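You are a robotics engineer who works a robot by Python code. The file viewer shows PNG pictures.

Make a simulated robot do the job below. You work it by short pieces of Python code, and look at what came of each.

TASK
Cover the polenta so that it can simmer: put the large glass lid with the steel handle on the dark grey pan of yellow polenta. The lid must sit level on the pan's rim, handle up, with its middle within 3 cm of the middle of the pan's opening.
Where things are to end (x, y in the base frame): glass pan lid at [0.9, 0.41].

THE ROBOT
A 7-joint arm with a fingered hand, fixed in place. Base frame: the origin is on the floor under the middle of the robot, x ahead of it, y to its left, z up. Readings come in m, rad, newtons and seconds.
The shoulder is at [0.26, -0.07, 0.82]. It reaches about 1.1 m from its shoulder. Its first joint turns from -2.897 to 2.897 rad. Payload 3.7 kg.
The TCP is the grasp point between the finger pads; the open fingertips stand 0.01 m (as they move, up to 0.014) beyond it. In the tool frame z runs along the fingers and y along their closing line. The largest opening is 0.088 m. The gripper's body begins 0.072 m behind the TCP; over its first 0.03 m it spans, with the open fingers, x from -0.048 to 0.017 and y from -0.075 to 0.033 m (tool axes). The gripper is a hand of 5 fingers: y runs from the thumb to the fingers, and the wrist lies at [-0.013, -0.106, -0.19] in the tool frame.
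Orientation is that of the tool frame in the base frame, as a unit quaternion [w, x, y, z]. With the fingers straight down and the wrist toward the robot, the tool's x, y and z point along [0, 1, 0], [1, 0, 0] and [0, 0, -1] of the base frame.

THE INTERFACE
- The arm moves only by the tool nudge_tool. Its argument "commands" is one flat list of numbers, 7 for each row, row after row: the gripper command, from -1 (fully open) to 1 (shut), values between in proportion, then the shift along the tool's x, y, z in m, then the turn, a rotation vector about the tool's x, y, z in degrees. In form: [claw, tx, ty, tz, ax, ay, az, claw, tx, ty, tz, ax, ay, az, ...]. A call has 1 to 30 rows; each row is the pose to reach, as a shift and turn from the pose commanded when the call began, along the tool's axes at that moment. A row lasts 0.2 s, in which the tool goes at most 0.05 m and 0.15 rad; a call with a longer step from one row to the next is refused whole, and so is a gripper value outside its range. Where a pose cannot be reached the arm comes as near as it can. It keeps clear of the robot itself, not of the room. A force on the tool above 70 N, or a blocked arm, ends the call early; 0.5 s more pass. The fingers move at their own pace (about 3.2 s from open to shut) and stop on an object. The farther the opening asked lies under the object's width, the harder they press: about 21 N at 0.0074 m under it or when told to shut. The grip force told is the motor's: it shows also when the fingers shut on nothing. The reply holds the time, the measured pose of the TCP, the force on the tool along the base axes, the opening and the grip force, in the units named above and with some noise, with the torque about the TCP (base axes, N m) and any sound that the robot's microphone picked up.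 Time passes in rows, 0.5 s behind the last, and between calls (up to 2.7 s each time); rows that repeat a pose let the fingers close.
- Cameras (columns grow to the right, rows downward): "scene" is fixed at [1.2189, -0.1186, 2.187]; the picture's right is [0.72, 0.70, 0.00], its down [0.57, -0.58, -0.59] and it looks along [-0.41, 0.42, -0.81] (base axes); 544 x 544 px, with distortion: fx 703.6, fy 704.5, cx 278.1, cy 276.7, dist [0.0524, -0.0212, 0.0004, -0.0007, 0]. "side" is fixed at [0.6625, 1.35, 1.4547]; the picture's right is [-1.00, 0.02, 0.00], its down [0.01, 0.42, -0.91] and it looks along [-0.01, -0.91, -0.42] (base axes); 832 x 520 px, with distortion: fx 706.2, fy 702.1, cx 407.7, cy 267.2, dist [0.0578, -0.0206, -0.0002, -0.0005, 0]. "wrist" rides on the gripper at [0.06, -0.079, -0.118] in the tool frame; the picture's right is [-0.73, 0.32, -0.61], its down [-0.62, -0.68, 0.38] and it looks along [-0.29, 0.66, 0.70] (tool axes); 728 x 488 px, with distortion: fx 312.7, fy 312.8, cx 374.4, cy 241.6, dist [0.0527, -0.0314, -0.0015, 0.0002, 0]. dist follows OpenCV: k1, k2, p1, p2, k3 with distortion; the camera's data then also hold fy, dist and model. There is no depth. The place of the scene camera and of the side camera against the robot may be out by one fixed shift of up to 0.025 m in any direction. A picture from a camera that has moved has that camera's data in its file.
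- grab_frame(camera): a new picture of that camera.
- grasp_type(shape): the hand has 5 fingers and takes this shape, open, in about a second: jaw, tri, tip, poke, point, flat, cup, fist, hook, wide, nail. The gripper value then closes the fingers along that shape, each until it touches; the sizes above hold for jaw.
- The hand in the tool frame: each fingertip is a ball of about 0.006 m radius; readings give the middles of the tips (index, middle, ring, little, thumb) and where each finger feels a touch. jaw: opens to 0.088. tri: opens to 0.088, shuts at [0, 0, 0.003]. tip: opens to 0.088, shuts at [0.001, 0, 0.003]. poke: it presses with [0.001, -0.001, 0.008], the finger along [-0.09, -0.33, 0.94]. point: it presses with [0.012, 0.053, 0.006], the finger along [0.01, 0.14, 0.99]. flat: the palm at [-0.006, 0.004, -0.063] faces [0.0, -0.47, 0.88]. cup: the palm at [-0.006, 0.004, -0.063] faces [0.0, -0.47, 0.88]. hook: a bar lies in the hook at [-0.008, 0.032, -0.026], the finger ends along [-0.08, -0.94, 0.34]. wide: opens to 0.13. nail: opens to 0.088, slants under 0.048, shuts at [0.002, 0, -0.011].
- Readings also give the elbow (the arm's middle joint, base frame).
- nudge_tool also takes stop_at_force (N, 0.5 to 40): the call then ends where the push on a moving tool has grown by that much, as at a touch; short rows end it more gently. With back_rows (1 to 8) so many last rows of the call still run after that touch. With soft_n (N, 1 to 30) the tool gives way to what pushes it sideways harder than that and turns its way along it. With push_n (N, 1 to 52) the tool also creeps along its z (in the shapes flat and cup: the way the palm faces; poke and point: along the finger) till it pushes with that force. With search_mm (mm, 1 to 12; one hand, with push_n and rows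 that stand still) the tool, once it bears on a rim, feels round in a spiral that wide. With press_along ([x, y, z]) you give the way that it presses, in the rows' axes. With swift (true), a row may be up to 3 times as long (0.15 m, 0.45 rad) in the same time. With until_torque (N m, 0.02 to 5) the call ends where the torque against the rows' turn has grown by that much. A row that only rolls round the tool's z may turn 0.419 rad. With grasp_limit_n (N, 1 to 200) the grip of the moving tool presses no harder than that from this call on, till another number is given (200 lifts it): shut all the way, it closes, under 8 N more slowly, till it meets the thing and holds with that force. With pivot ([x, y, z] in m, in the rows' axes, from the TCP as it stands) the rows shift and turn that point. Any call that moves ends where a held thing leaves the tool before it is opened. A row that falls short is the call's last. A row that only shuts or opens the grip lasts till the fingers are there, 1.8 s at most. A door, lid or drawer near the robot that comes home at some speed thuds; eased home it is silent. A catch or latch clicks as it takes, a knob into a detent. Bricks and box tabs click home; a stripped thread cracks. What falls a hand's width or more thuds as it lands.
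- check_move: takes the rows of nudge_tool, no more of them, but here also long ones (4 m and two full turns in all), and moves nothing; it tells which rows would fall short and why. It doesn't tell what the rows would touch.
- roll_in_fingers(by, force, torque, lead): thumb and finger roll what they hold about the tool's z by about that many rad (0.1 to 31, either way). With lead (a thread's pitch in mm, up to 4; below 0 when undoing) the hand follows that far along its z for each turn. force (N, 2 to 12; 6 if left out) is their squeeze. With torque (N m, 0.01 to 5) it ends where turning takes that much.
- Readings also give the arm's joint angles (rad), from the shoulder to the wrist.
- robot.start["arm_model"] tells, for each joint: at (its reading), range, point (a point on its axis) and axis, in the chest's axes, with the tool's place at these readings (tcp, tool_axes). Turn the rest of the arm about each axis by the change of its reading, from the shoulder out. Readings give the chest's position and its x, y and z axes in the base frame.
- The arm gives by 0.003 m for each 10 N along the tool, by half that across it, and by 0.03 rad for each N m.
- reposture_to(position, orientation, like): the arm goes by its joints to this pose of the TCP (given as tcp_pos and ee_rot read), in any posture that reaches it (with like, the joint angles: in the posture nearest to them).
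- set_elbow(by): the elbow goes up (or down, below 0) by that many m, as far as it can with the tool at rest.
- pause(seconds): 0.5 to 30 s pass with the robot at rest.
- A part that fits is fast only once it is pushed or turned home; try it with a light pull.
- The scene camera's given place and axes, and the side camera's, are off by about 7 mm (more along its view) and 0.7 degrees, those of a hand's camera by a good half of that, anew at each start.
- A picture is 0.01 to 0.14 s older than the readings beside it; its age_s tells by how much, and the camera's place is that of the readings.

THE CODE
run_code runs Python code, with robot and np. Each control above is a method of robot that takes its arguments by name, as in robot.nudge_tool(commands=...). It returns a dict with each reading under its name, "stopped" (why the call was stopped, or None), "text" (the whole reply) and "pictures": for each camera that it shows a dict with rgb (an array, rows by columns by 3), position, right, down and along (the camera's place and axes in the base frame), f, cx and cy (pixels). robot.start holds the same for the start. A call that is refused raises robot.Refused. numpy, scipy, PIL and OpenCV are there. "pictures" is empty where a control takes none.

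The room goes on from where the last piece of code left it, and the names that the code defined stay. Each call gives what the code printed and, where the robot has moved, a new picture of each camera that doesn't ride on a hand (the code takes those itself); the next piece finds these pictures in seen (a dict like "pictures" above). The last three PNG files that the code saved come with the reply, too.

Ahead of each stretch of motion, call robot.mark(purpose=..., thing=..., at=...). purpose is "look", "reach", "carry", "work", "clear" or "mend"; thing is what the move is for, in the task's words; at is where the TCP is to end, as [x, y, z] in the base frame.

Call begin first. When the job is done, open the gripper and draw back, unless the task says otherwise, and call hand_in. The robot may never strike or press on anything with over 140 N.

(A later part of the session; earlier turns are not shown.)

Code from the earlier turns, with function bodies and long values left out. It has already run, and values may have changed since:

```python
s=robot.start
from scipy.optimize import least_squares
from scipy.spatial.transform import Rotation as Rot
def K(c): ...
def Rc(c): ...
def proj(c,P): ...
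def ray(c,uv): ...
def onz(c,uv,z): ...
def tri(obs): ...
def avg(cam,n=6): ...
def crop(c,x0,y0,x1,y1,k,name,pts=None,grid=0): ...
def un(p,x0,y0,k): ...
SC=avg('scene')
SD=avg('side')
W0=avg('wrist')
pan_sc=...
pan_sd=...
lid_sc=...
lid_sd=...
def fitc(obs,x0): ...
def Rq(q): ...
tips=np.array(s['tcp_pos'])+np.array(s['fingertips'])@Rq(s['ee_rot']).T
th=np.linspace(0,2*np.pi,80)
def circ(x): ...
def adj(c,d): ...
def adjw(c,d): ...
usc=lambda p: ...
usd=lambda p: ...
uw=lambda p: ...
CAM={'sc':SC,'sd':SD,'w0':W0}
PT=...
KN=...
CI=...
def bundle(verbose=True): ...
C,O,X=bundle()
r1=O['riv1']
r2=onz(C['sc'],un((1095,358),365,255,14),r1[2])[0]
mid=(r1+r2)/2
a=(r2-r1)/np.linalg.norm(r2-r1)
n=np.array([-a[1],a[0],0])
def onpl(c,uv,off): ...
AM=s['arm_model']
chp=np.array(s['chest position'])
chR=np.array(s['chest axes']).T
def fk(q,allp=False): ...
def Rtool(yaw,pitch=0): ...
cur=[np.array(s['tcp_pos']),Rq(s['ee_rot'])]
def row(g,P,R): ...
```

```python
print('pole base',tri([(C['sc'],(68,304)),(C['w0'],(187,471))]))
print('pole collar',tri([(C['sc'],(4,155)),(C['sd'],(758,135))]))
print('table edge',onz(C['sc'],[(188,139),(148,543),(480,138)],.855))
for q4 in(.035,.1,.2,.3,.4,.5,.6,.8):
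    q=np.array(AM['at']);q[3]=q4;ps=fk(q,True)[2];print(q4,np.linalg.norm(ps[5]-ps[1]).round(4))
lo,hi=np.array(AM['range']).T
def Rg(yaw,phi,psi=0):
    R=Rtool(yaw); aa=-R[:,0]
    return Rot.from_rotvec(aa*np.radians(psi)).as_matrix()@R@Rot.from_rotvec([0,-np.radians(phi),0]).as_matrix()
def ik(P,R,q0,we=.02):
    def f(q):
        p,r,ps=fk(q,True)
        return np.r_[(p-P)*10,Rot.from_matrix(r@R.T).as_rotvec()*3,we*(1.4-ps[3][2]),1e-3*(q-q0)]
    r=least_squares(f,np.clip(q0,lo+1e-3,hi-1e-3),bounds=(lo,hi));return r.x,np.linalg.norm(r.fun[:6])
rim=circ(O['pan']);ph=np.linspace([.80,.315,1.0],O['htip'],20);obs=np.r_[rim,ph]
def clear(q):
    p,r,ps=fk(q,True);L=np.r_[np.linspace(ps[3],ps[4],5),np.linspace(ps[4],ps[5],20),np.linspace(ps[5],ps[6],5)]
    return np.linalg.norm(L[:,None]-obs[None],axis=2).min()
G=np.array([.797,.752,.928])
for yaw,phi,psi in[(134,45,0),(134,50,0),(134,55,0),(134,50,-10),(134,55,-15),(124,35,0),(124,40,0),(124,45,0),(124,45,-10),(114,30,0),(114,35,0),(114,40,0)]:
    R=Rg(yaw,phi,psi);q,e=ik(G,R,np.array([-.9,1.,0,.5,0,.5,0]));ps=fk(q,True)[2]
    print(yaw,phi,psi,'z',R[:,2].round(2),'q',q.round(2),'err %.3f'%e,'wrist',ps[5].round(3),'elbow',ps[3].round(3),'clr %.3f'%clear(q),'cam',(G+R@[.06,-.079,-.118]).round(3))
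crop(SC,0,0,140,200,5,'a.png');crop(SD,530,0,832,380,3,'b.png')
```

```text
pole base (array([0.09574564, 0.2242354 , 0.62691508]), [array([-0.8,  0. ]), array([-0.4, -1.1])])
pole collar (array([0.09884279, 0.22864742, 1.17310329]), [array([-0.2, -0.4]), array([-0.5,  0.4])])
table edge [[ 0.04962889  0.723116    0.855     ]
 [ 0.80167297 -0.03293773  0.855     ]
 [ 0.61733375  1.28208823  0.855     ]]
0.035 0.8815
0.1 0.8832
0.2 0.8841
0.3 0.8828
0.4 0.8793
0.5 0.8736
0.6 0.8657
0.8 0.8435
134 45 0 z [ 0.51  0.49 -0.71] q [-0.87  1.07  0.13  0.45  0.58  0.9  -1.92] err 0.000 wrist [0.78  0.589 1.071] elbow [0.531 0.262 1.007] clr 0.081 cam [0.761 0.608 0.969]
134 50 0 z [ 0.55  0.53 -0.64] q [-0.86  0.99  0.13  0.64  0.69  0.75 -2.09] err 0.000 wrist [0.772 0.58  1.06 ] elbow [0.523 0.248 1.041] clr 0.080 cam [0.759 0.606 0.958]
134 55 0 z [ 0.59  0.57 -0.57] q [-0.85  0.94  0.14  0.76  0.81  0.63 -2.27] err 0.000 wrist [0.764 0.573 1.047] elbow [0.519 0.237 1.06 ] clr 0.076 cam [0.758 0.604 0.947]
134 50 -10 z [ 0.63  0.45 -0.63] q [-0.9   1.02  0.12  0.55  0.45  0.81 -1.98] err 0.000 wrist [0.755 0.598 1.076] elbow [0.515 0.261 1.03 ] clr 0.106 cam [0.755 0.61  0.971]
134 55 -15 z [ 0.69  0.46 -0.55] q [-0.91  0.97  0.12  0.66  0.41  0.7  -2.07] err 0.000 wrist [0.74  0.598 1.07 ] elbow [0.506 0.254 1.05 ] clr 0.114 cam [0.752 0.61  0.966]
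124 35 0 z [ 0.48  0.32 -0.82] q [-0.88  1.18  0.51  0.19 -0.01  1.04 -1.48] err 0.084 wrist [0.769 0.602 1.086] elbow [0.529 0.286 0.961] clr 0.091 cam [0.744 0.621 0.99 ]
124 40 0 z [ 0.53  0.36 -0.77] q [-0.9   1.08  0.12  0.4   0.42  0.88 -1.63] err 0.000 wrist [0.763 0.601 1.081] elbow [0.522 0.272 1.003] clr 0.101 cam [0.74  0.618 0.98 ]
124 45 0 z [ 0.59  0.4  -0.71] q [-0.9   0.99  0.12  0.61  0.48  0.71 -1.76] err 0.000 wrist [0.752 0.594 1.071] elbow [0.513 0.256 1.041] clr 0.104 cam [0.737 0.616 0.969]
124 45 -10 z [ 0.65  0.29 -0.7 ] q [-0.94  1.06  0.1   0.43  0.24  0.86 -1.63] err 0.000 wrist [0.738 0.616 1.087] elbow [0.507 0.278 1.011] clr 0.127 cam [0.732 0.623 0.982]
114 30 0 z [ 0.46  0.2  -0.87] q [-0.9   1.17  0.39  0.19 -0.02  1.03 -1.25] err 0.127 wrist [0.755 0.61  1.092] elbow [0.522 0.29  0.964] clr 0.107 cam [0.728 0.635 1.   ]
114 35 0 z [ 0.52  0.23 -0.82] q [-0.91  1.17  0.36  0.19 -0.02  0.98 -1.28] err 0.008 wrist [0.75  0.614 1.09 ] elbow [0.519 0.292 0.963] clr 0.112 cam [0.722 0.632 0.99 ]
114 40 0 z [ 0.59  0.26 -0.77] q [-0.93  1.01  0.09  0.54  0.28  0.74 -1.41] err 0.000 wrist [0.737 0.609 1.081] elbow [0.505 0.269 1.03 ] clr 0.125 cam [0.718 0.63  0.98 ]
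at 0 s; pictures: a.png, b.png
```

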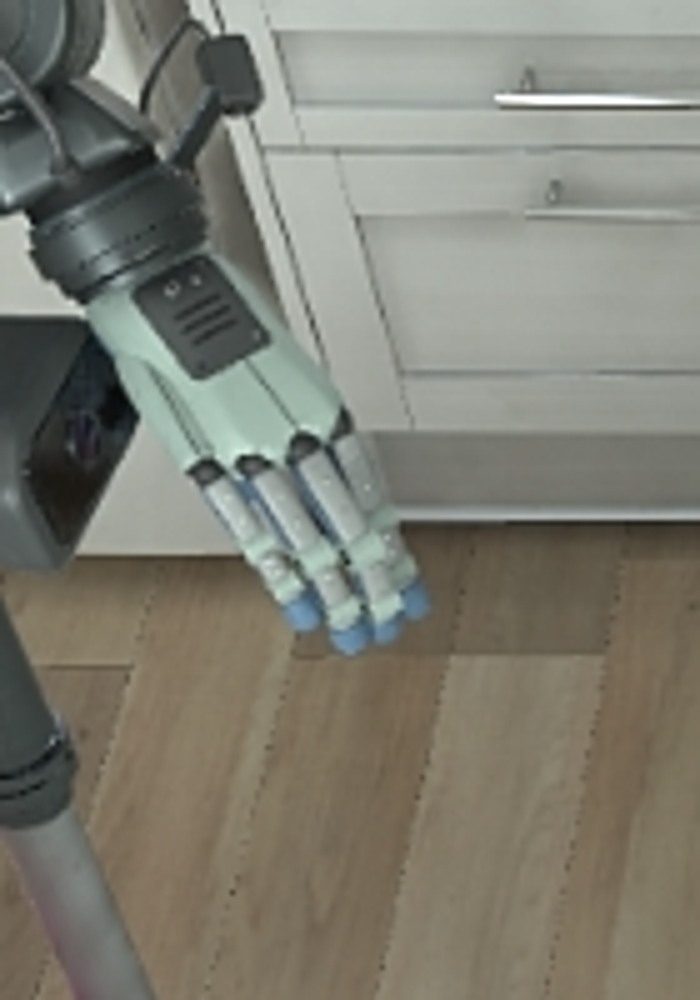

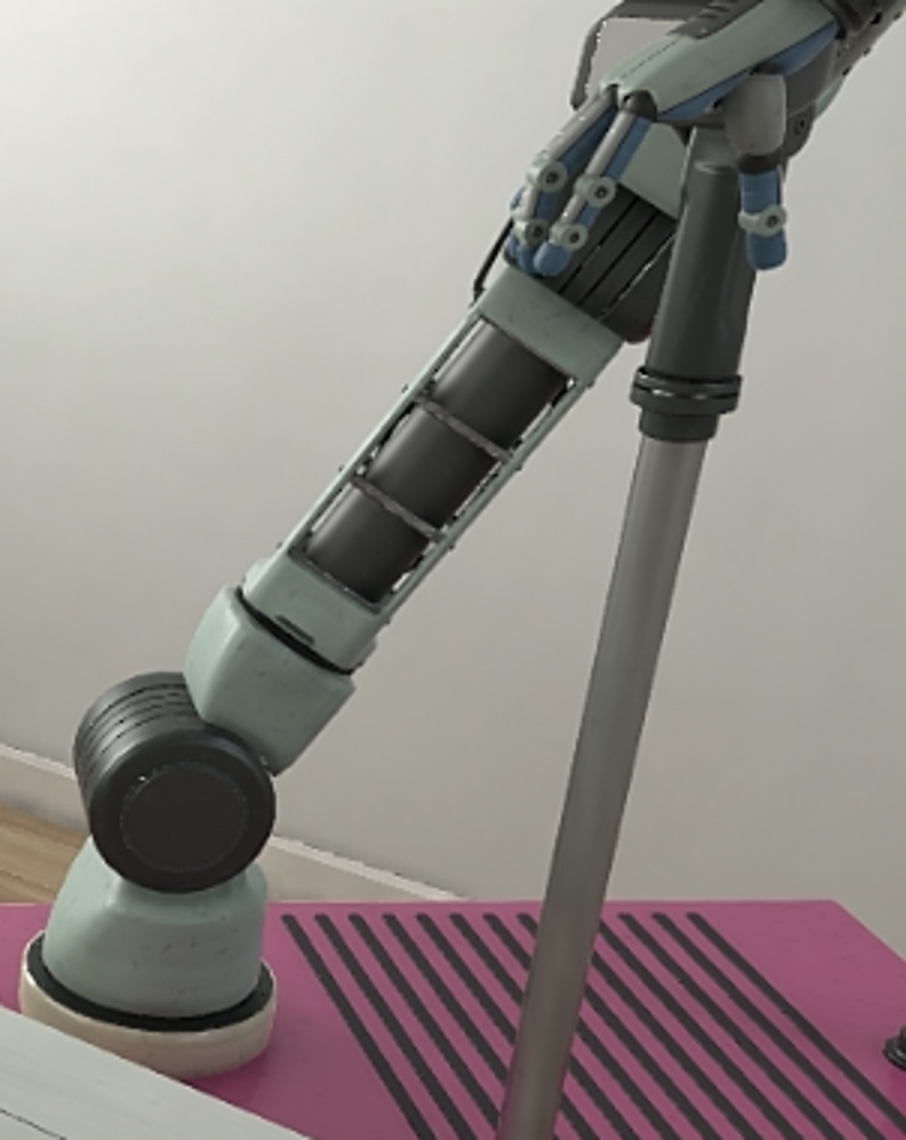

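```python
print(tri([(C['sc'],un((25,490),0,0,5)),(C['sd'],un((600,15),530,0,3))]))
print(tri([(C['sc'],un((58,562),0,0,5)),(C['sd'],un((575,103),530,0,3))]))
ps=fk(AM['at'],True)[2]
L=np.r_[np.linspace(ps[1],ps[3],15),np.linspace(ps[4],ps[5],15),np.linspace(ps[5],ps[6],5)]
crop(SD,530,0,832,380,3,'b.png',proj(C['sd'],L))
crop(W0,430,250,728,488,4,'a.png')
def chk(wps,g=-1):
    t=robot.check_move(commands=[float(v) for P,R in wps for v in row(g,P,R)])['text'];return t.split('\nfingertips')[0]
for d in[(.05,0,0),(0,.05,0),(0,0,.05),(.04,.03,0),(.03,.02,.04),(0,0,.1),(-.05,0,0)]:
    print(d,chk([(cur[0]+np.array(d)*k,cur[1]) for k in(.5,1,2,3)]))
```

```text
(array([0.19053125, 0.24189007, 1.36754957]), [array([-0.5, -1.2]), array([-1.2,  1.2])])
(array([0.19196114, 0.24280845, 1.33038508]), [array([0.4, 0.9]), array([ 1., -1.])])
(0.05, 0, 0) would fall short: row 1, 2, 3, 4 (row 1: the arm would meet the robot's body; short by 0.021 m and 0.0 rad; another posture of the arm reaches the last pose)
(0, 0.05, 0) would fall short: row 4 (row 4: the arm would meet the robot's body; short by 0.044 m and 0.0 rad; no clear posture reaches the last pose from here; it does with the tool turned by [0.367, 0.367, 0.0] rad about the base axes)
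(0, 0, 0.05) would fall short: row 3, 4 (row 3: joint 6 at its end (1 is at the shoulder); short by 0.045 m and 0.017 rad; no clear posture reaches the last pose from here)
(0.04, 0.03, 0) would fall short: row 2, 3, 4 (row 2: the arm would meet the robot's body; short by 0.017 m and 0.0 rad; another posture of the arm reaches the last pose)
(0.03, 0.02, 0.04) would fall short: row 2, 3, 4 (row 2: the arm would meet the robot's body; short by 0.018 m and 0.0 rad; no clear posture reaches the last pose from here; it does with the tool turned by [0.367, -0.367, 0.0] rad about the base axes)
(0, 0, 0.1) would fall short: row 2, 3, 4 (row 2: joint 6 at its end (1 is at the shoulder); short by 0.048 m and 0.0 rad; no clear posture reaches the last pose from here)
(-0.05, 0, 0) would fall short: row 1, 2, 3, 4 (row 1: the arm would meet the robot's body; short by 0.024 m and 0.0 rad; no clear posture reaches the last pose from here; it does with the tool turned by [0.192, 0.192, 0.0] rad about the base axes)
at 0 s; pictures: scene, side, b.png, a.png
```

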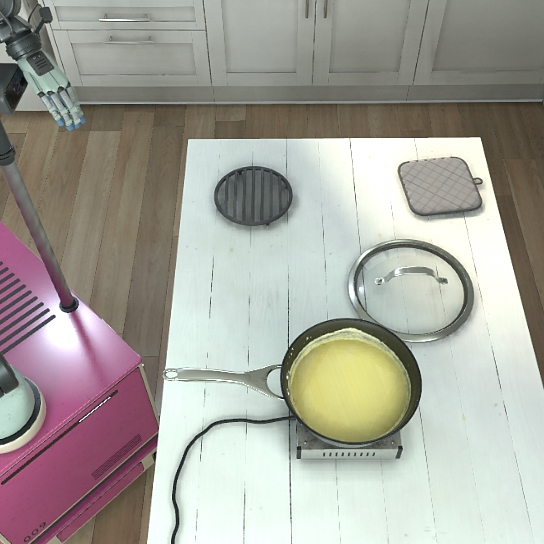

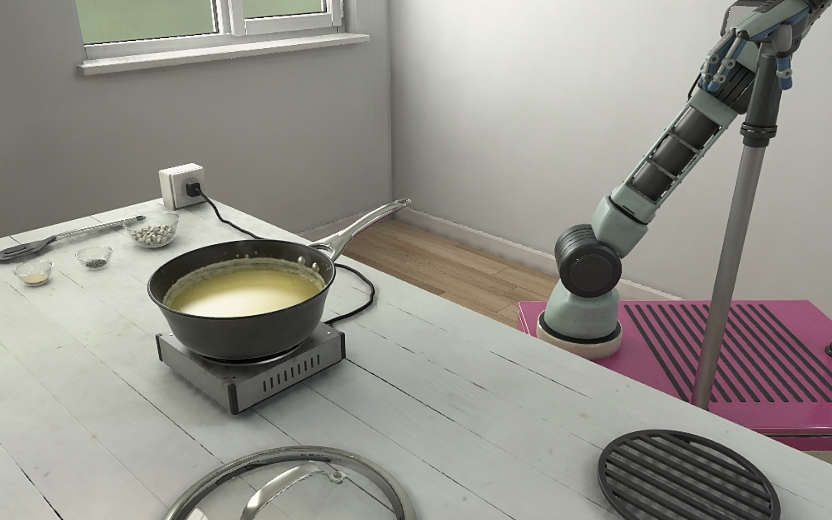

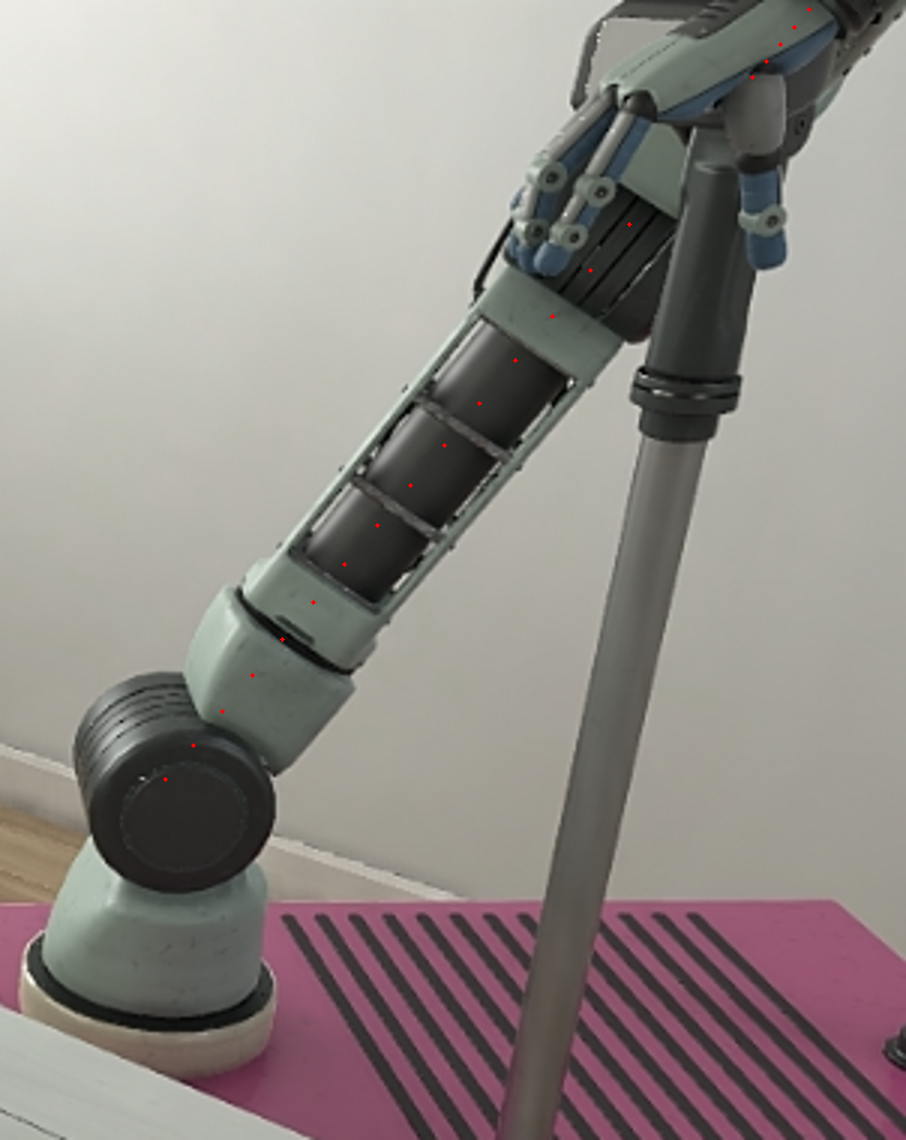

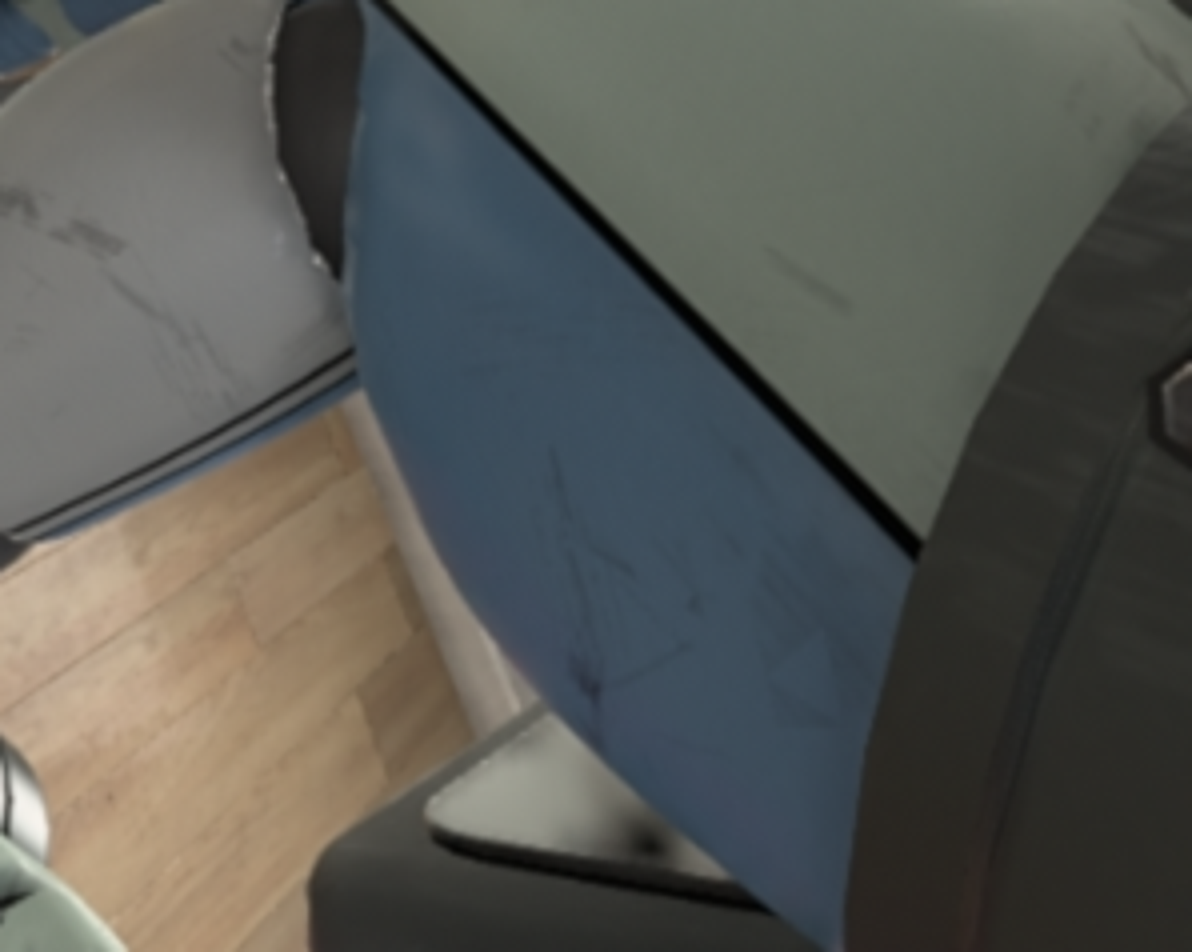

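```python
from scipy.spatial.transform import Slerp
WT=np.array([-.013,-.106,-.19])
Rgr=Rg(128,47,-2)
H=np.array([mid[0],mid[1],.933])
G=H+.010*Rgr[:,2]
q,e=ik(G,Rgr,np.array([-.9,1.,0,.5,0,.5,-1.5]));print(G,q.round(2),e,clear(q))
P1=G-.11*Rgr[:,2]+[0,0,.02]
def bez(ps,t):
    ps=[np.array(p,float) for p in ps]
    while len(ps)>1: ps=[(1-t)*p+t*q for p,q in zip(ps[:-1],ps[1:])]
    return ps[0]
def headd(q):
    ps=fk(q,True)[2];p=fk(q)[0]
    L=np.r_[np.linspace(ps[3],ps[4],5),np.linspace(ps[4],ps[5],20),np.linspace(ps[5],p,10)]
    D=np.abs((L-[.12,.245,1.35])@np.c_[a,n,[0,0,1]])-[.05,.055,.03]
    return np.linalg.norm(np.maximum(D,0),axis=1).min()
def retime(fn,dmax=.045,rmax=.135,ramp=3,N=None):
    ts=np.linspace(0,1,301);ps=[fn(t) for t in ts]
    c=np.r_[0,np.cumsum([max(np.linalg.norm(q[0]-p[0])/dmax,Rot.from_matrix(p[1].T@q[1]).magnitude()/rmax) for p,q in zip(ps[:-1],ps[1:])])]
    for N in range(2,200):
        w=np.minimum(1,np.minimum(np.arange(1,N+1),np.arange(N,0,-1))/ramp)
        if w.sum()>=c[-1]:break
    return [fn(float(np.clip(t,0,1))) for t in np.interp(np.cumsum(w)/w.sum()*c[-1],c,ts)]
def sim(wps,q0):
    qs=[];q=np.array(q0)
    for P,R in wps: q,e=ik(P,R,q,we=0);qs.append(np.r_[q,e])
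    return np.array(qs)
Wa=cur[0]+cur[1]@WT;Wb=P1+Rgr@WT;print(Wa,Wb)
sl=Slerp([0,1],Rot.from_matrix([cur[1],Rgr]))
cands={}
for name,c1,c2 in[('A',(.02,-.02,.2),(.45,.40,1.55)),('B',(.0,-.05,.24),(.42,.36,1.6)),('C',(.06,-.02,.16),(.45,.42,1.5)),('D',(0,-.1,.28),(.40,.32,1.65))]:
    def fn(t):
        R=sl(t).as_matrix();return bez([Wa,Wa+c1,c2,Wb],t)-R@WT,R
    wps=retime(fn);cands[name]=wps;qs=sim(wps,AM['at'])
    print(name,len(wps),'head',[round(headd(q),3) for q in qs[:12]],'err',qs[:,7].max().round(4),'minq4',qs[:,3].min().round(2),'end',qs[-1].round(2),fk(qs[-1],True)[2][3].round(2))
    print(chk(wps))
```

```text
[0.79856892 0.75171867 0.92618417] [-0.9   0.99  0.07  0.61  0.57  0.74 -1.88] 3.572323137860072e-05 0.0987294197205118
[0.08180014 0.32979943 1.46649943] [0.69328103 0.54450716 1.1638602 ]
A 23 head [np.float64(0.026), np.float64(0.035), np.float64(0.037), np.float64(0.031), np.float64(0.02), np.float64(0.018), np.float64(0.027), np.float64(0.037), np.float64(0.046), np.float64(0.055), np.float64(0.07), np.float64(0.085)] err 0.0 minq4 0.72 end [ 1.93 -0.76  2.57  0.91  1.14  0.87 -2.07  0.  ] [0.4  0.25 1.13]
every row is in reach
B 24 head [np.float64(0.025), np.float64(0.039), np.float64(0.045), np.float64(0.04), np.float64(0.028), np.float64(0.022), np.float64(0.031), np.float64(0.041), np.float64(0.052), np.float64(0.063), np.float64(0.072), np.float64(0.086)] err 0.0 minq4 0.55 end [ 1.93 -0.76  2.57  0.91  1.14  0.87 -2.07  0.  ] [0.4  0.25 1.13]
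every row is in reach
C 22 head [np.float64(0.026), np.float64(0.031), np.float64(0.032), np.float64(0.027), np.float64(0.021), np.float64(0.028), np.float64(0.037), np.float64(0.045), np.float64(0.051), np.float64(0.062), np.float64(0.078), np.float64(0.091)] err 0.0 minq4 0.9 end [ 1.93 -0.76  2.57  0.91  1.14  0.87 -2.07  0.  ] [0.4  0.25 1.13]
every row is in reach
D 25 head [np.float64(0.024), np.float64(0.035), np.float64(0.054), np.float64(0.051), np.float64(0.041), np.float64(0.033), np.float64(0.041), np.float64(0.052), np.float64(0.064), np.float64(0.076), np.float64(0.086), np.float64(0.095)] err 0.0 minq4 0.28 end [ 1.93 -0.76  2.57  0.91  1.14  0.87 -2.07  0.  ] [0.4  0.25 1.13]
every row is in reach
at 0 s; pictures: scene, side
```

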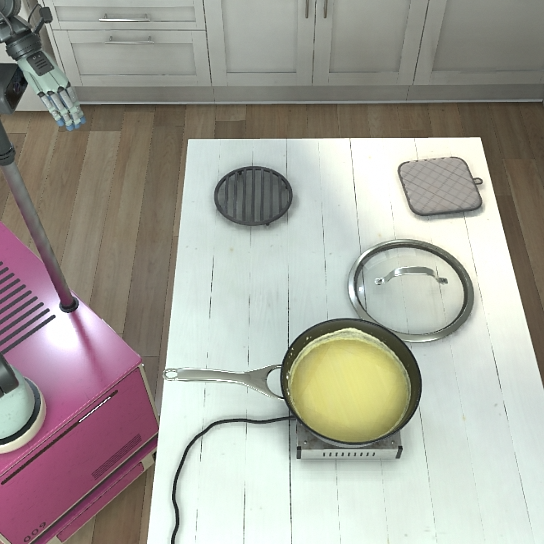

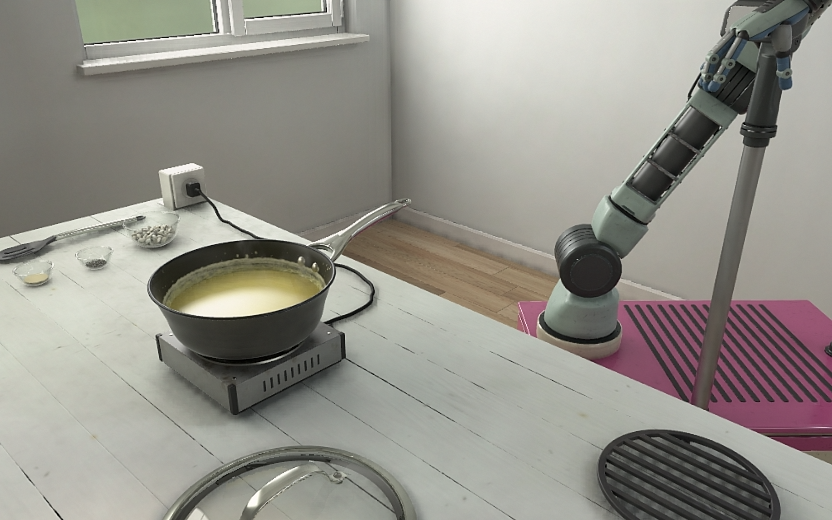

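```python
wps=cands['B'];qs=sim(wps,AM['at'])
for (P,R),q in zip(wps,qs): print(P.round(3),q.round(2),fk(q,True)[2][3].round(2))
Rz=lambda d:Rot.from_euler('z',d,degrees=True).as_matrix()
rest=[(G,Rgr),(G+[-.005,-.003,.02],Rgr),(G+[-.05,-.03,.11],Rgr),(G+[-.085,-.07,.2],Rgr),(np.array([.8,.53,1.135]),Rz(-10)@Rgr),(np.array([.9,.41,1.12]),Rz(-18)@Rgr),(np.array([.9,.41,1.07]),Rz(-18)@Rgr)]
q2=sim(rest,qs[-1,:7])
for q in q2: print(q.round(2),fk(q,True)[2][3].round(3),round(clear(q),3))
print(chk(wps[1:]+rest))
```

```text
[0.191 0.343 1.291] [ 0.13 -0.53  1.22  1.12 -0.1   1.88  1.04  0.  ] [ 0.04 -0.    1.23]
[0.199 0.344 1.319] [ 0.17 -0.49  1.26  1.03 -0.13  1.9   0.94  0.  ] [0.06 0.01 1.24]
[0.214 0.348 1.355] [ 0.27 -0.46  1.34  0.89 -0.16  1.9   0.79  0.  ] [0.08 0.02 1.24]
[0.234 0.355 1.385] [ 0.4  -0.43  1.42  0.77 -0.17  1.89  0.64  0.  ] [0.1  0.04 1.25]
[0.258 0.366 1.408] [ 0.54 -0.41  1.51  0.66 -0.14  1.86  0.48  0.  ] [0.12 0.06 1.25]
[0.285 0.379 1.424] [ 0.68 -0.4   1.59  0.58 -0.09  1.81  0.34  0.  ] [0.15 0.08 1.25]
[0.314 0.395 1.433] [ 0.8  -0.38  1.67  0.55 -0.04  1.74  0.2   0.  ] [0.16 0.09 1.25]
[0.346 0.414 1.435] [ 0.88 -0.37  1.73  0.56 -0.    1.64  0.07  0.  ] [0.18 0.09 1.25]
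[0.38  0.435 1.43 ] [ 0.93 -0.35  1.78  0.62  0.03  1.52 -0.06  0.  ] [0.19 0.09 1.25]
[0.415 0.457 1.418] [ 0.98 -0.33  1.84  0.69  0.07  1.4  -0.19  0.  ] [0.2  0.09 1.26]
[0.449 0.48  1.4  ] [ 1.05 -0.32  1.9   0.76  0.13  1.28 -0.33  0.  ] [0.21 0.09 1.26]
[0.481 0.502 1.379] [ 1.13 -0.32  1.96  0.83  0.19  1.17 -0.48  0.  ] [0.23 0.09 1.26]
[0.511 0.523 1.354] [ 1.21 -0.32  2.03  0.88  0.27  1.08 -0.63  0.  ] [0.24 0.1  1.26]
[0.539 0.544 1.327] [ 1.31 -0.33  2.11  0.93  0.36  1.   -0.78  0.  ] [0.25 0.11 1.25]
[0.566 0.564 1.297] [ 1.41 -0.35  2.19  0.97  0.46  0.94 -0.95  0.  ] [0.26 0.12 1.25]
[0.591 0.583 1.267] [ 1.5  -0.38  2.27  1.    0.55  0.89 -1.11  0.  ] [0.28 0.13 1.24]
[0.614 0.602 1.234] [ 1.59 -0.41  2.35  1.02  0.64  0.85 -1.27  0.  ] [0.29 0.14 1.23]
[0.637 0.62  1.201] [ 1.68 -0.45  2.42  1.03  0.73  0.83 -1.42  0.  ] [0.31 0.16 1.22]
[0.658 0.638 1.167] [ 1.76 -0.5   2.5   1.03  0.81  0.81 -1.57  0.  ] [0.33 0.17 1.21]
[0.678 0.655 1.131] [ 1.83 -0.55  2.56  1.01  0.88  0.8  -1.7   0.  ] [0.35 0.19 1.2 ]
[0.698 0.672 1.095] [ 1.87 -0.62  2.57  0.99  0.98  0.82 -1.84  0.  ] [0.37 0.21 1.18]
[0.716 0.688 1.058] [ 1.9  -0.69  2.57  0.96  1.07  0.84 -1.97  0.  ] [0.39 0.23 1.16]
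[0.728 0.699 1.034] [ 1.92 -0.74  2.57  0.93  1.12  0.86 -2.04  0.  ] [0.4  0.24 1.14]
[0.734 0.704 1.021] [ 1.93 -0.76  2.57  0.91  1.14  0.87 -2.07  0.  ] [0.4  0.25 1.13]
[ 2.06 -1.04  2.57  0.6   1.22  0.88 -2.04  0.  ] [0.475 0.29  1.027] 0.105
[ 2.05 -1.02  2.55  0.59  1.21  0.9  -2.01  0.  ] [0.472 0.287 1.035] 0.117
[ 1.97 -0.85  2.51  0.71  1.15  0.95 -1.97  0.  ] [0.428 0.265 1.1  ] 0.187
[ 1.92 -0.72  2.46  0.75  1.09  1.03 -1.89  0.  ] [0.399 0.234 1.147] 0.254
[ 1.97 -0.53  2.4   1.09  1.09  0.97 -2.04  0.  ] [0.387 0.16  1.207] 0.221
[ 2.15 -0.52  2.38  1.14  1.15  1.   -2.15  0.  ] [0.424 0.13  1.209] 0.208
[ 2.14 -0.51  2.41  1.27  1.2   0.92 -2.26  0.  ] [0.42  0.131 1.21 ] 0.159
every row is in reach
at 0 s; pictures: scene, side
```

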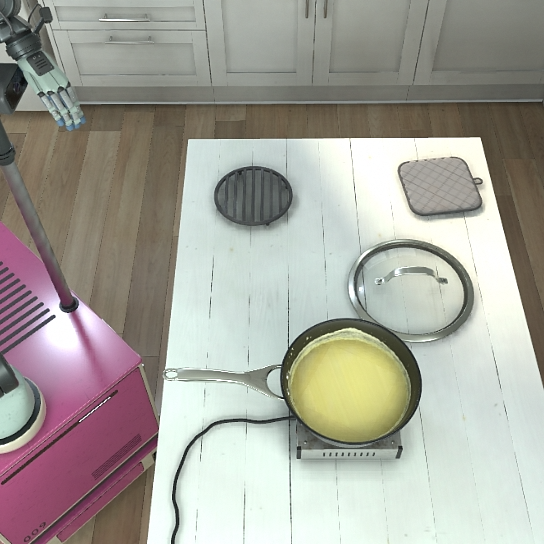

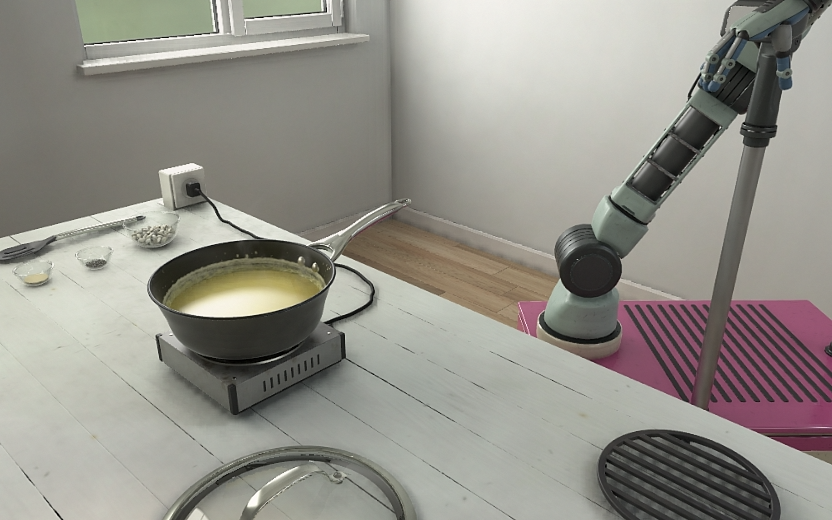

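```python
def go(wps,g,**kw):
    gs=np.broadcast_to(g,len(wps))
    r=robot.nudge_tool(commands=[float(v) for (P,R),gg in zip(wps,gs) for v in row(gg,P,R)],**kw)
    print(r['text'])
    if r['stopped'] is None: cur[0],cur[1]=np.array(wps[-1][0]),wps[-1][1]
    else: cur[0],cur[1]=np.array(r['tcp_pos']),Rq(r['ee_rot'])
    print('err',(np.array(r['tcp_pos'])-wps[-1][0]).round(4),Rot.from_matrix(Rq(r['ee_rot'])@wps[-1][1].T).as_rotvec().round(4))
    return r
robot.mark(purpose='reach',thing='glass pan lid',at=[float(v) for v in G])
N=len(wps)
rA=go(wps,np.interp(np.arange(N),[8,N-3],[-1,-.25]))
W1=avg('wrist');SC1=avg('scene');SD1=avg('side')
crop(W1,0,0,728,488,2,'a.png')
```

```text
t: 5.9
tcp_pos: [0.7298, 0.7027, 1.0193]
ee_rot: [0.381, -0.303, 0.866, 0.113]
contact_force: [0.3, 0.8, 0.4]
torque: [-0.02, -0.04, -0.01]
width: 0.0566
grasp_force: 0.0
shape: jaw
fingertips: [[0.0055, 0.0342, 0.005], [-0.0087, 0.0328, 0.0026], [-0.0235, 0.0338, 0.0], [-0.0361, 0.0363, -0.0103], [0.0003, -0.0336, 0.0032]]
joint angles: [1.791, -0.843, 2.19, 0.935, 1.445, 0.998, -2.124]
elbow: [0.3725, 0.2756, 1.112]
joints allow a turn about the tool's z of: [3.142, -0.524]
chest position: [0.2601, 0.001, 0.8186]
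chest axes: [[1.0, 0.0, -0.001], [0.0, 1.0, -0.001], [0.001, 0.001, 1.0]]
err [-0.0038 -0.0016 -0.0019] [-0.0023  0.0025 -0.0054]
at 6 s; pictures: scene, side, a.png
```

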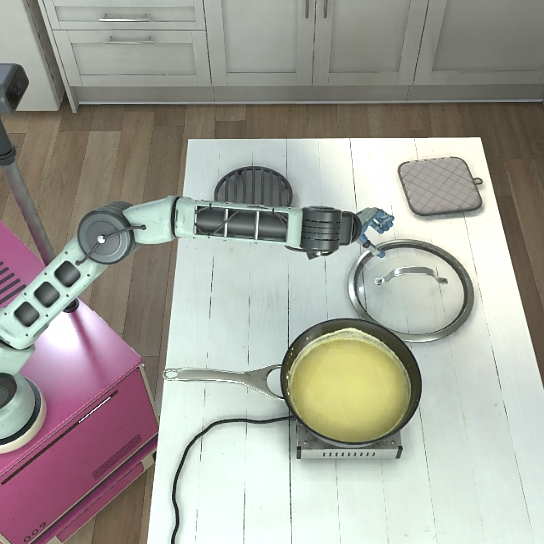

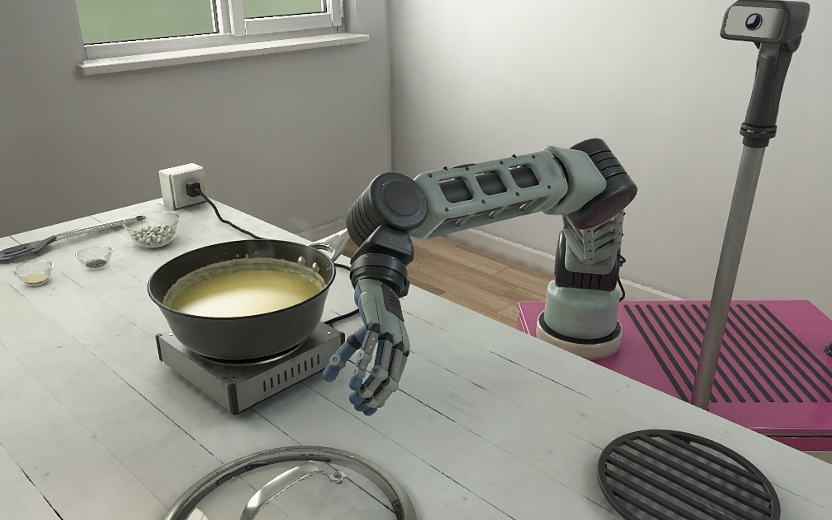

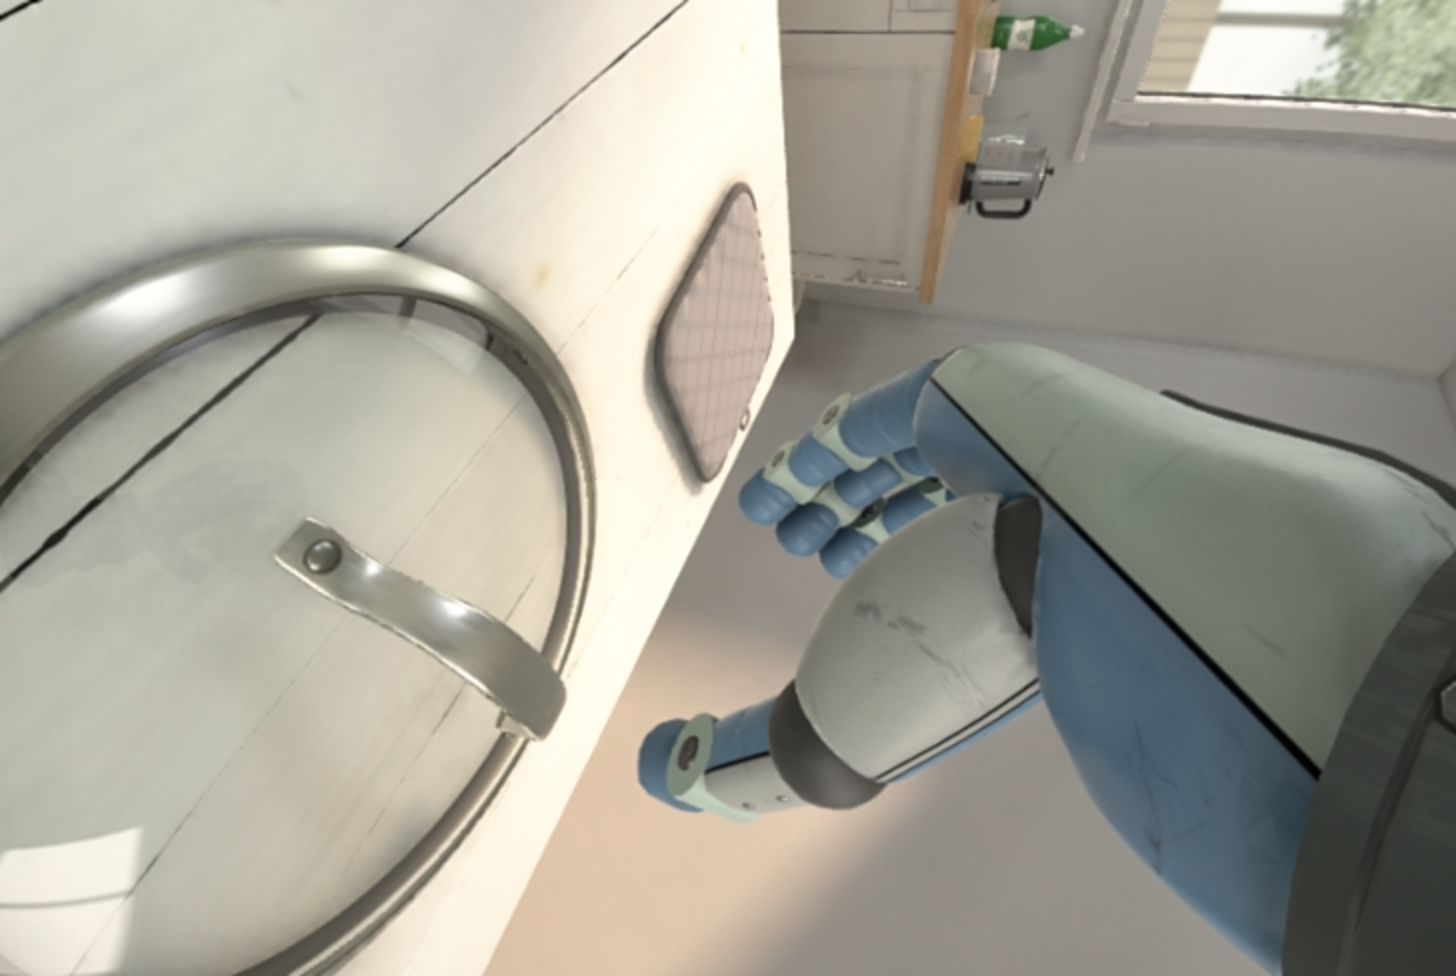

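```python
u2=lambda p:un(p,0,0,2)
CAM['w1']=W1
PT['riv1'].append(('w1',u2((323,556))))
PT['knot'].append(('w1',u2((543,272))))
CI['lid'].append(('w1',u2([(5,338),(100,285),(200,250),(310,238),(420,258),(520,318),(580,420),(597,520),(582,630),(520,770),(430,880),(330,968)])))
def tipsb(r): return np.array(r['tcp_pos'])+np.array(r['fingertips'])@Rq(r['ee_rot']).T
C,O,X=bundle()
t1=tipsb(rA)
print(W1['position'],np.array(rA['tcp_pos'])+Rq(rA['ee_rot'])@[.06,-.079,-.118])
crop(SC1,340,190,420,270,11,'a.png',proj(C['sc'],t1))
crop(SD1,310,320,420,430,8,'b.png',proj(C['sd'],t1))
r1=O['riv1'];r2=onz(C['sc'],un((1095,358),365,255,14),r1[2])[0]
mid=(r1+r2)/2;a=(r2-r1)/np.linalg.norm(r2-r1);n=np.array([-a[1],a[0],0]);print(mid,np.degrees(np.arctan2(a[1],a[0])))
hw=.0105
print('sc far',onpl(C['sc'],un([(290,305),(400,212),(520,168),(680,155),(830,168),(950,215)],365,255,14),hw).tolist())
print('sc near',onpl(C['sc'],un([(320,375),(400,310),(520,275),(680,265),(830,268),(950,295)],365,255,14),-hw).tolist())
print('sd far',onpl(C['sd'],un([(200,660),(270,530),(400,410),(550,305),(700,232),(810,195)],220,440,9),-hw).tolist())
print('sd near',onpl(C['sd'],un([(300,700),(350,630),(450,545),(600,430),(750,330),(870,282),(950,295)],220,440,9),hw).tolist())
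prof=[(-.083,.892),(-.056,.9),(-.043,.922),(-.025,.932),(0,.935),(.025,.932),(.043,.922),(.056,.9),(.083,.892)]
hp=np.array([[*(mid+a*u+n*v)[:2],z+mid[2]-.8958] for u,z in prof for v in(-hw,hw)])
crop(C['w1'],110,230,330,400,5,'c.png',proj(C['w1'],hp))
```

```text
cost 42.10328111622085 142
[[ 0.0004  0.0012  0.    ]
 [ 0.0031 -0.0011  0.0037]
 [ 0.0014 -0.0038  0.0023]
 [ 0.0088  0.0009 -0.0008]
 [ 0.0029 -0.0059  0.005 ]
 [-0.0055 -0.0069  0.0033]
 [ 0.0084 -0.0125  0.0109]]
riv1 [0.7423 0.6972 0.9001]
sFL [0.7758 0.4087 0.9211]
sBL [0.8932 0.5278 0.9209]
sBR [1.0114 0.4084 0.9204]
htip [0.6499 0.1654 1.0434]
knot [0.6426 0.8251 0.864 ]
pan [0.8925 0.4104 1.0203 0.1321]
lid [0.7948 0.7508 0.8689 0.1443]
sd [0.0016 0.0017 0.0024] [0.0021 0.0019 0.0023 0.0006 0.0017 0.002  0.0024 0.0008]
[0.6778 0.5633 1.0593] [0.67671291 0.56354454 1.05908089]
[0.79381861 0.74777251 0.90014705] 44.45059135909286
sc far [[-0.0568, 0.8999], [-0.0424, 0.9253], [-0.0249, 0.9372], [-0.0, 0.9407], [0.0244, 0.9373], [0.0457, 0.9248]]
sc near [[-0.0552, 0.9097], [-0.0447, 0.9275], [-0.0271, 0.937], [-0.0022, 0.9398], [0.0215, 0.939], [0.0417, 0.9318]]
sd far [[0.0465, 0.92], [0.0358, 0.9322], [0.0173, 0.938], [-0.0042, 0.94], [-0.0261, 0.9374], [-0.0427, 0.9329]]
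sd near [[0.0463, 0.9283], [0.0391, 0.9336], [0.0252, 0.9367], [0.004, 0.9396], [-0.0178, 0.9405], [-0.0356, 0.9366], [-0.0474, 0.9271]]
at 6 s; pictures: a.png, b.png, c.png
```

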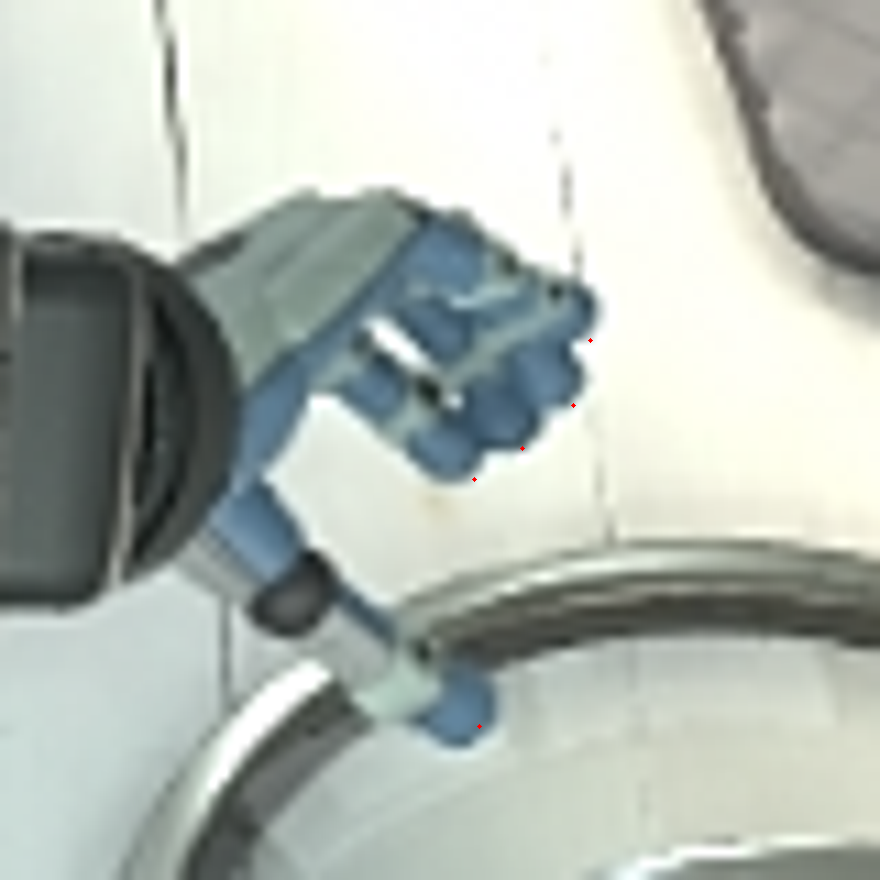

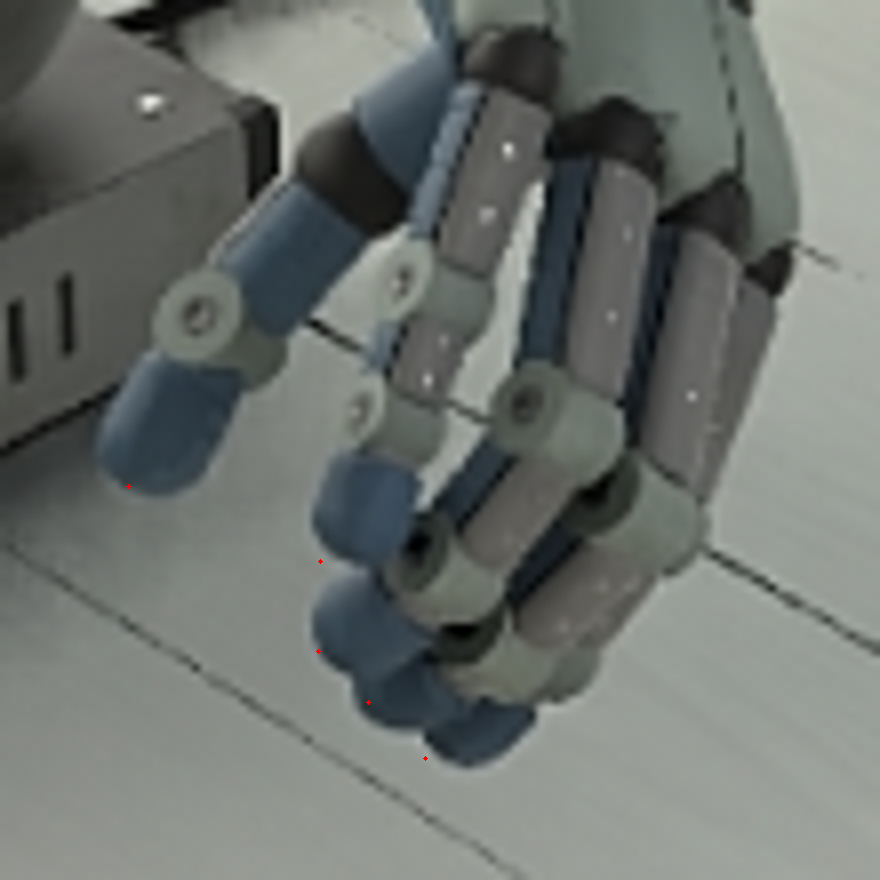

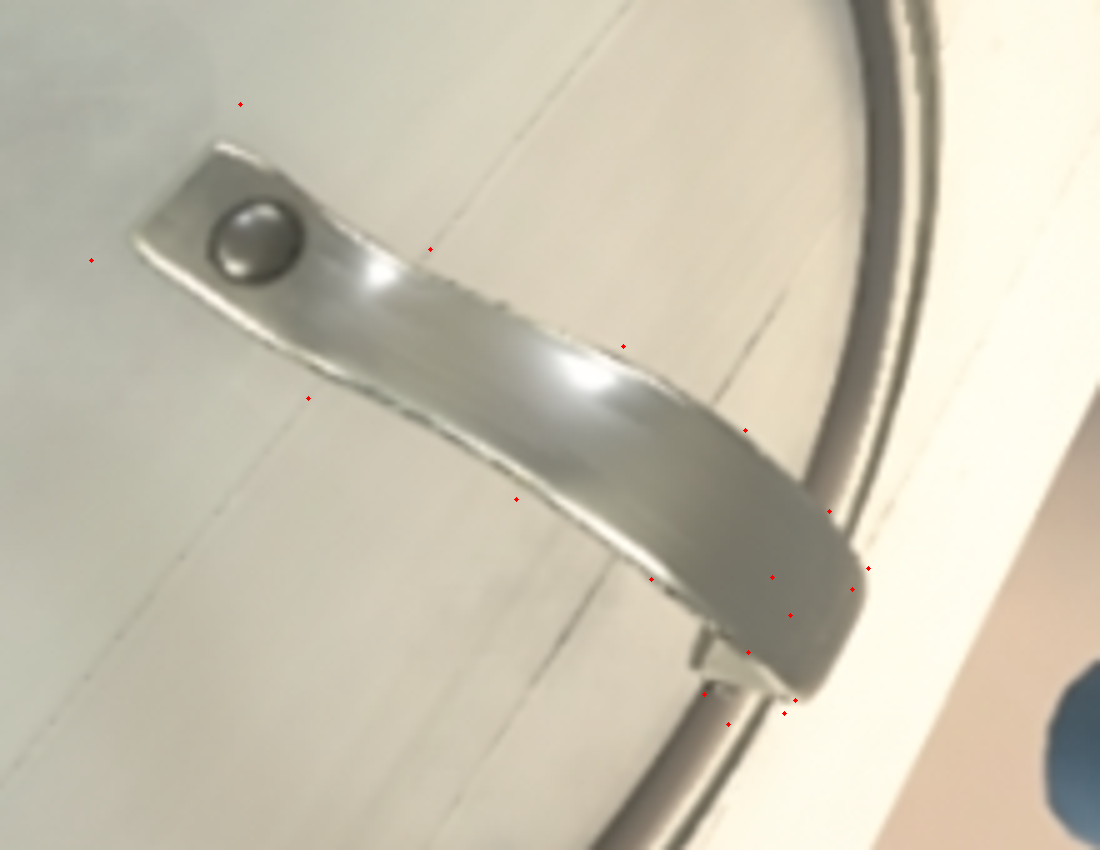

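```python
KN0=list(KN)
dP=W1['position']-(np.array(rA['tcp_pos'])+Rq(rA['ee_rot'])@[.06,-.079,-.118])
dP0=W0['position']-(np.array(s['tcp_pos'])+Rq(s['ee_rot'])@[.06,-.079,-.118])
print(Rq(rA['ee_rot']).T@dP,Rq(s['ee_rot']).T@dP0)
g=robot.grab_frame(camera='wrist');print(g.keys(),g['pictures']['wrist']['position'])
crop(W1,300,190,480,430,5,'c.png',np.r_[proj(C['w1'],t1)])
KN=KN0+[('sc',un(p,340,190,11),t1[i]) for i,p in enumerate([(453,450),(506,420),(552,378),(572,312),(465,712)])]+[('sd',un(p,310,320,8),t1[i]) for i,p in enumerate([(466,724),(400,682),(358,632),(358,522),(148,447)])]
C,O,X=bundle()
crop(W1,300,190,480,430,5,'b.png',np.r_[proj(C['w1'],t1)])
r1=O['riv1'];r2=onz(C['sc'],un((1095,358),365,255,14),r1[2])[0]
mid=(r1+r2)/2;a=(r2-r1)/np.linalg.norm(r2-r1);n=np.array([-a[1],a[0],0]);print(mid,np.degrees(np.arctan2(a[1],a[0])))
print('sd near',onpl(C['sd'],un([(450,545),(600,430),(750,330)],220,440,9),hw).tolist())
```

```text
[-0.00062404 -0.00086539  0.00038888] [-0.00137638  0.00019738  0.00057638]
dict_keys(['stopped', 'text', 'taken', 'pictures']) [0.6778 0.5633 1.0593]
cost 48.80688476236113 162
[[ 0.0016 -0.0029  0.0018]
 [ 0.0021  0.0018  0.0022]
 [ 0.0018  0.0005  0.0008]
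 [ 0.0097  0.0051 -0.0044]
 [ 0.     -0.0037  0.0057]
 [-0.0053 -0.0063  0.0062]
 [ 0.0159 -0.0117  0.0122]]
riv1 [0.7457 0.6987 0.8956]
sFL [0.7786 0.4084 0.9164]
sBL [0.897  0.5282 0.9161]
sBR [1.0156 0.4077 0.9151]
htip [0.6516 0.1639 1.0398]
knot [0.6447 0.8273 0.86  ]
pan [0.8962 0.4099 1.0159 0.1329]
lid [0.7982 0.7527 0.8642 0.1453]
sd [0.0009 0.0011 0.0012] [0.0013 0.0014 0.0013 0.0005 0.001  0.0012 0.0012 0.0006]
[0.79749423 0.74929065 0.89555457] 44.32435243670419
sd near [[0.0261, 0.9327], [0.0048, 0.9357], [-0.0172, 0.9366]]
at 6 s; pictures: c.png, b.png
```

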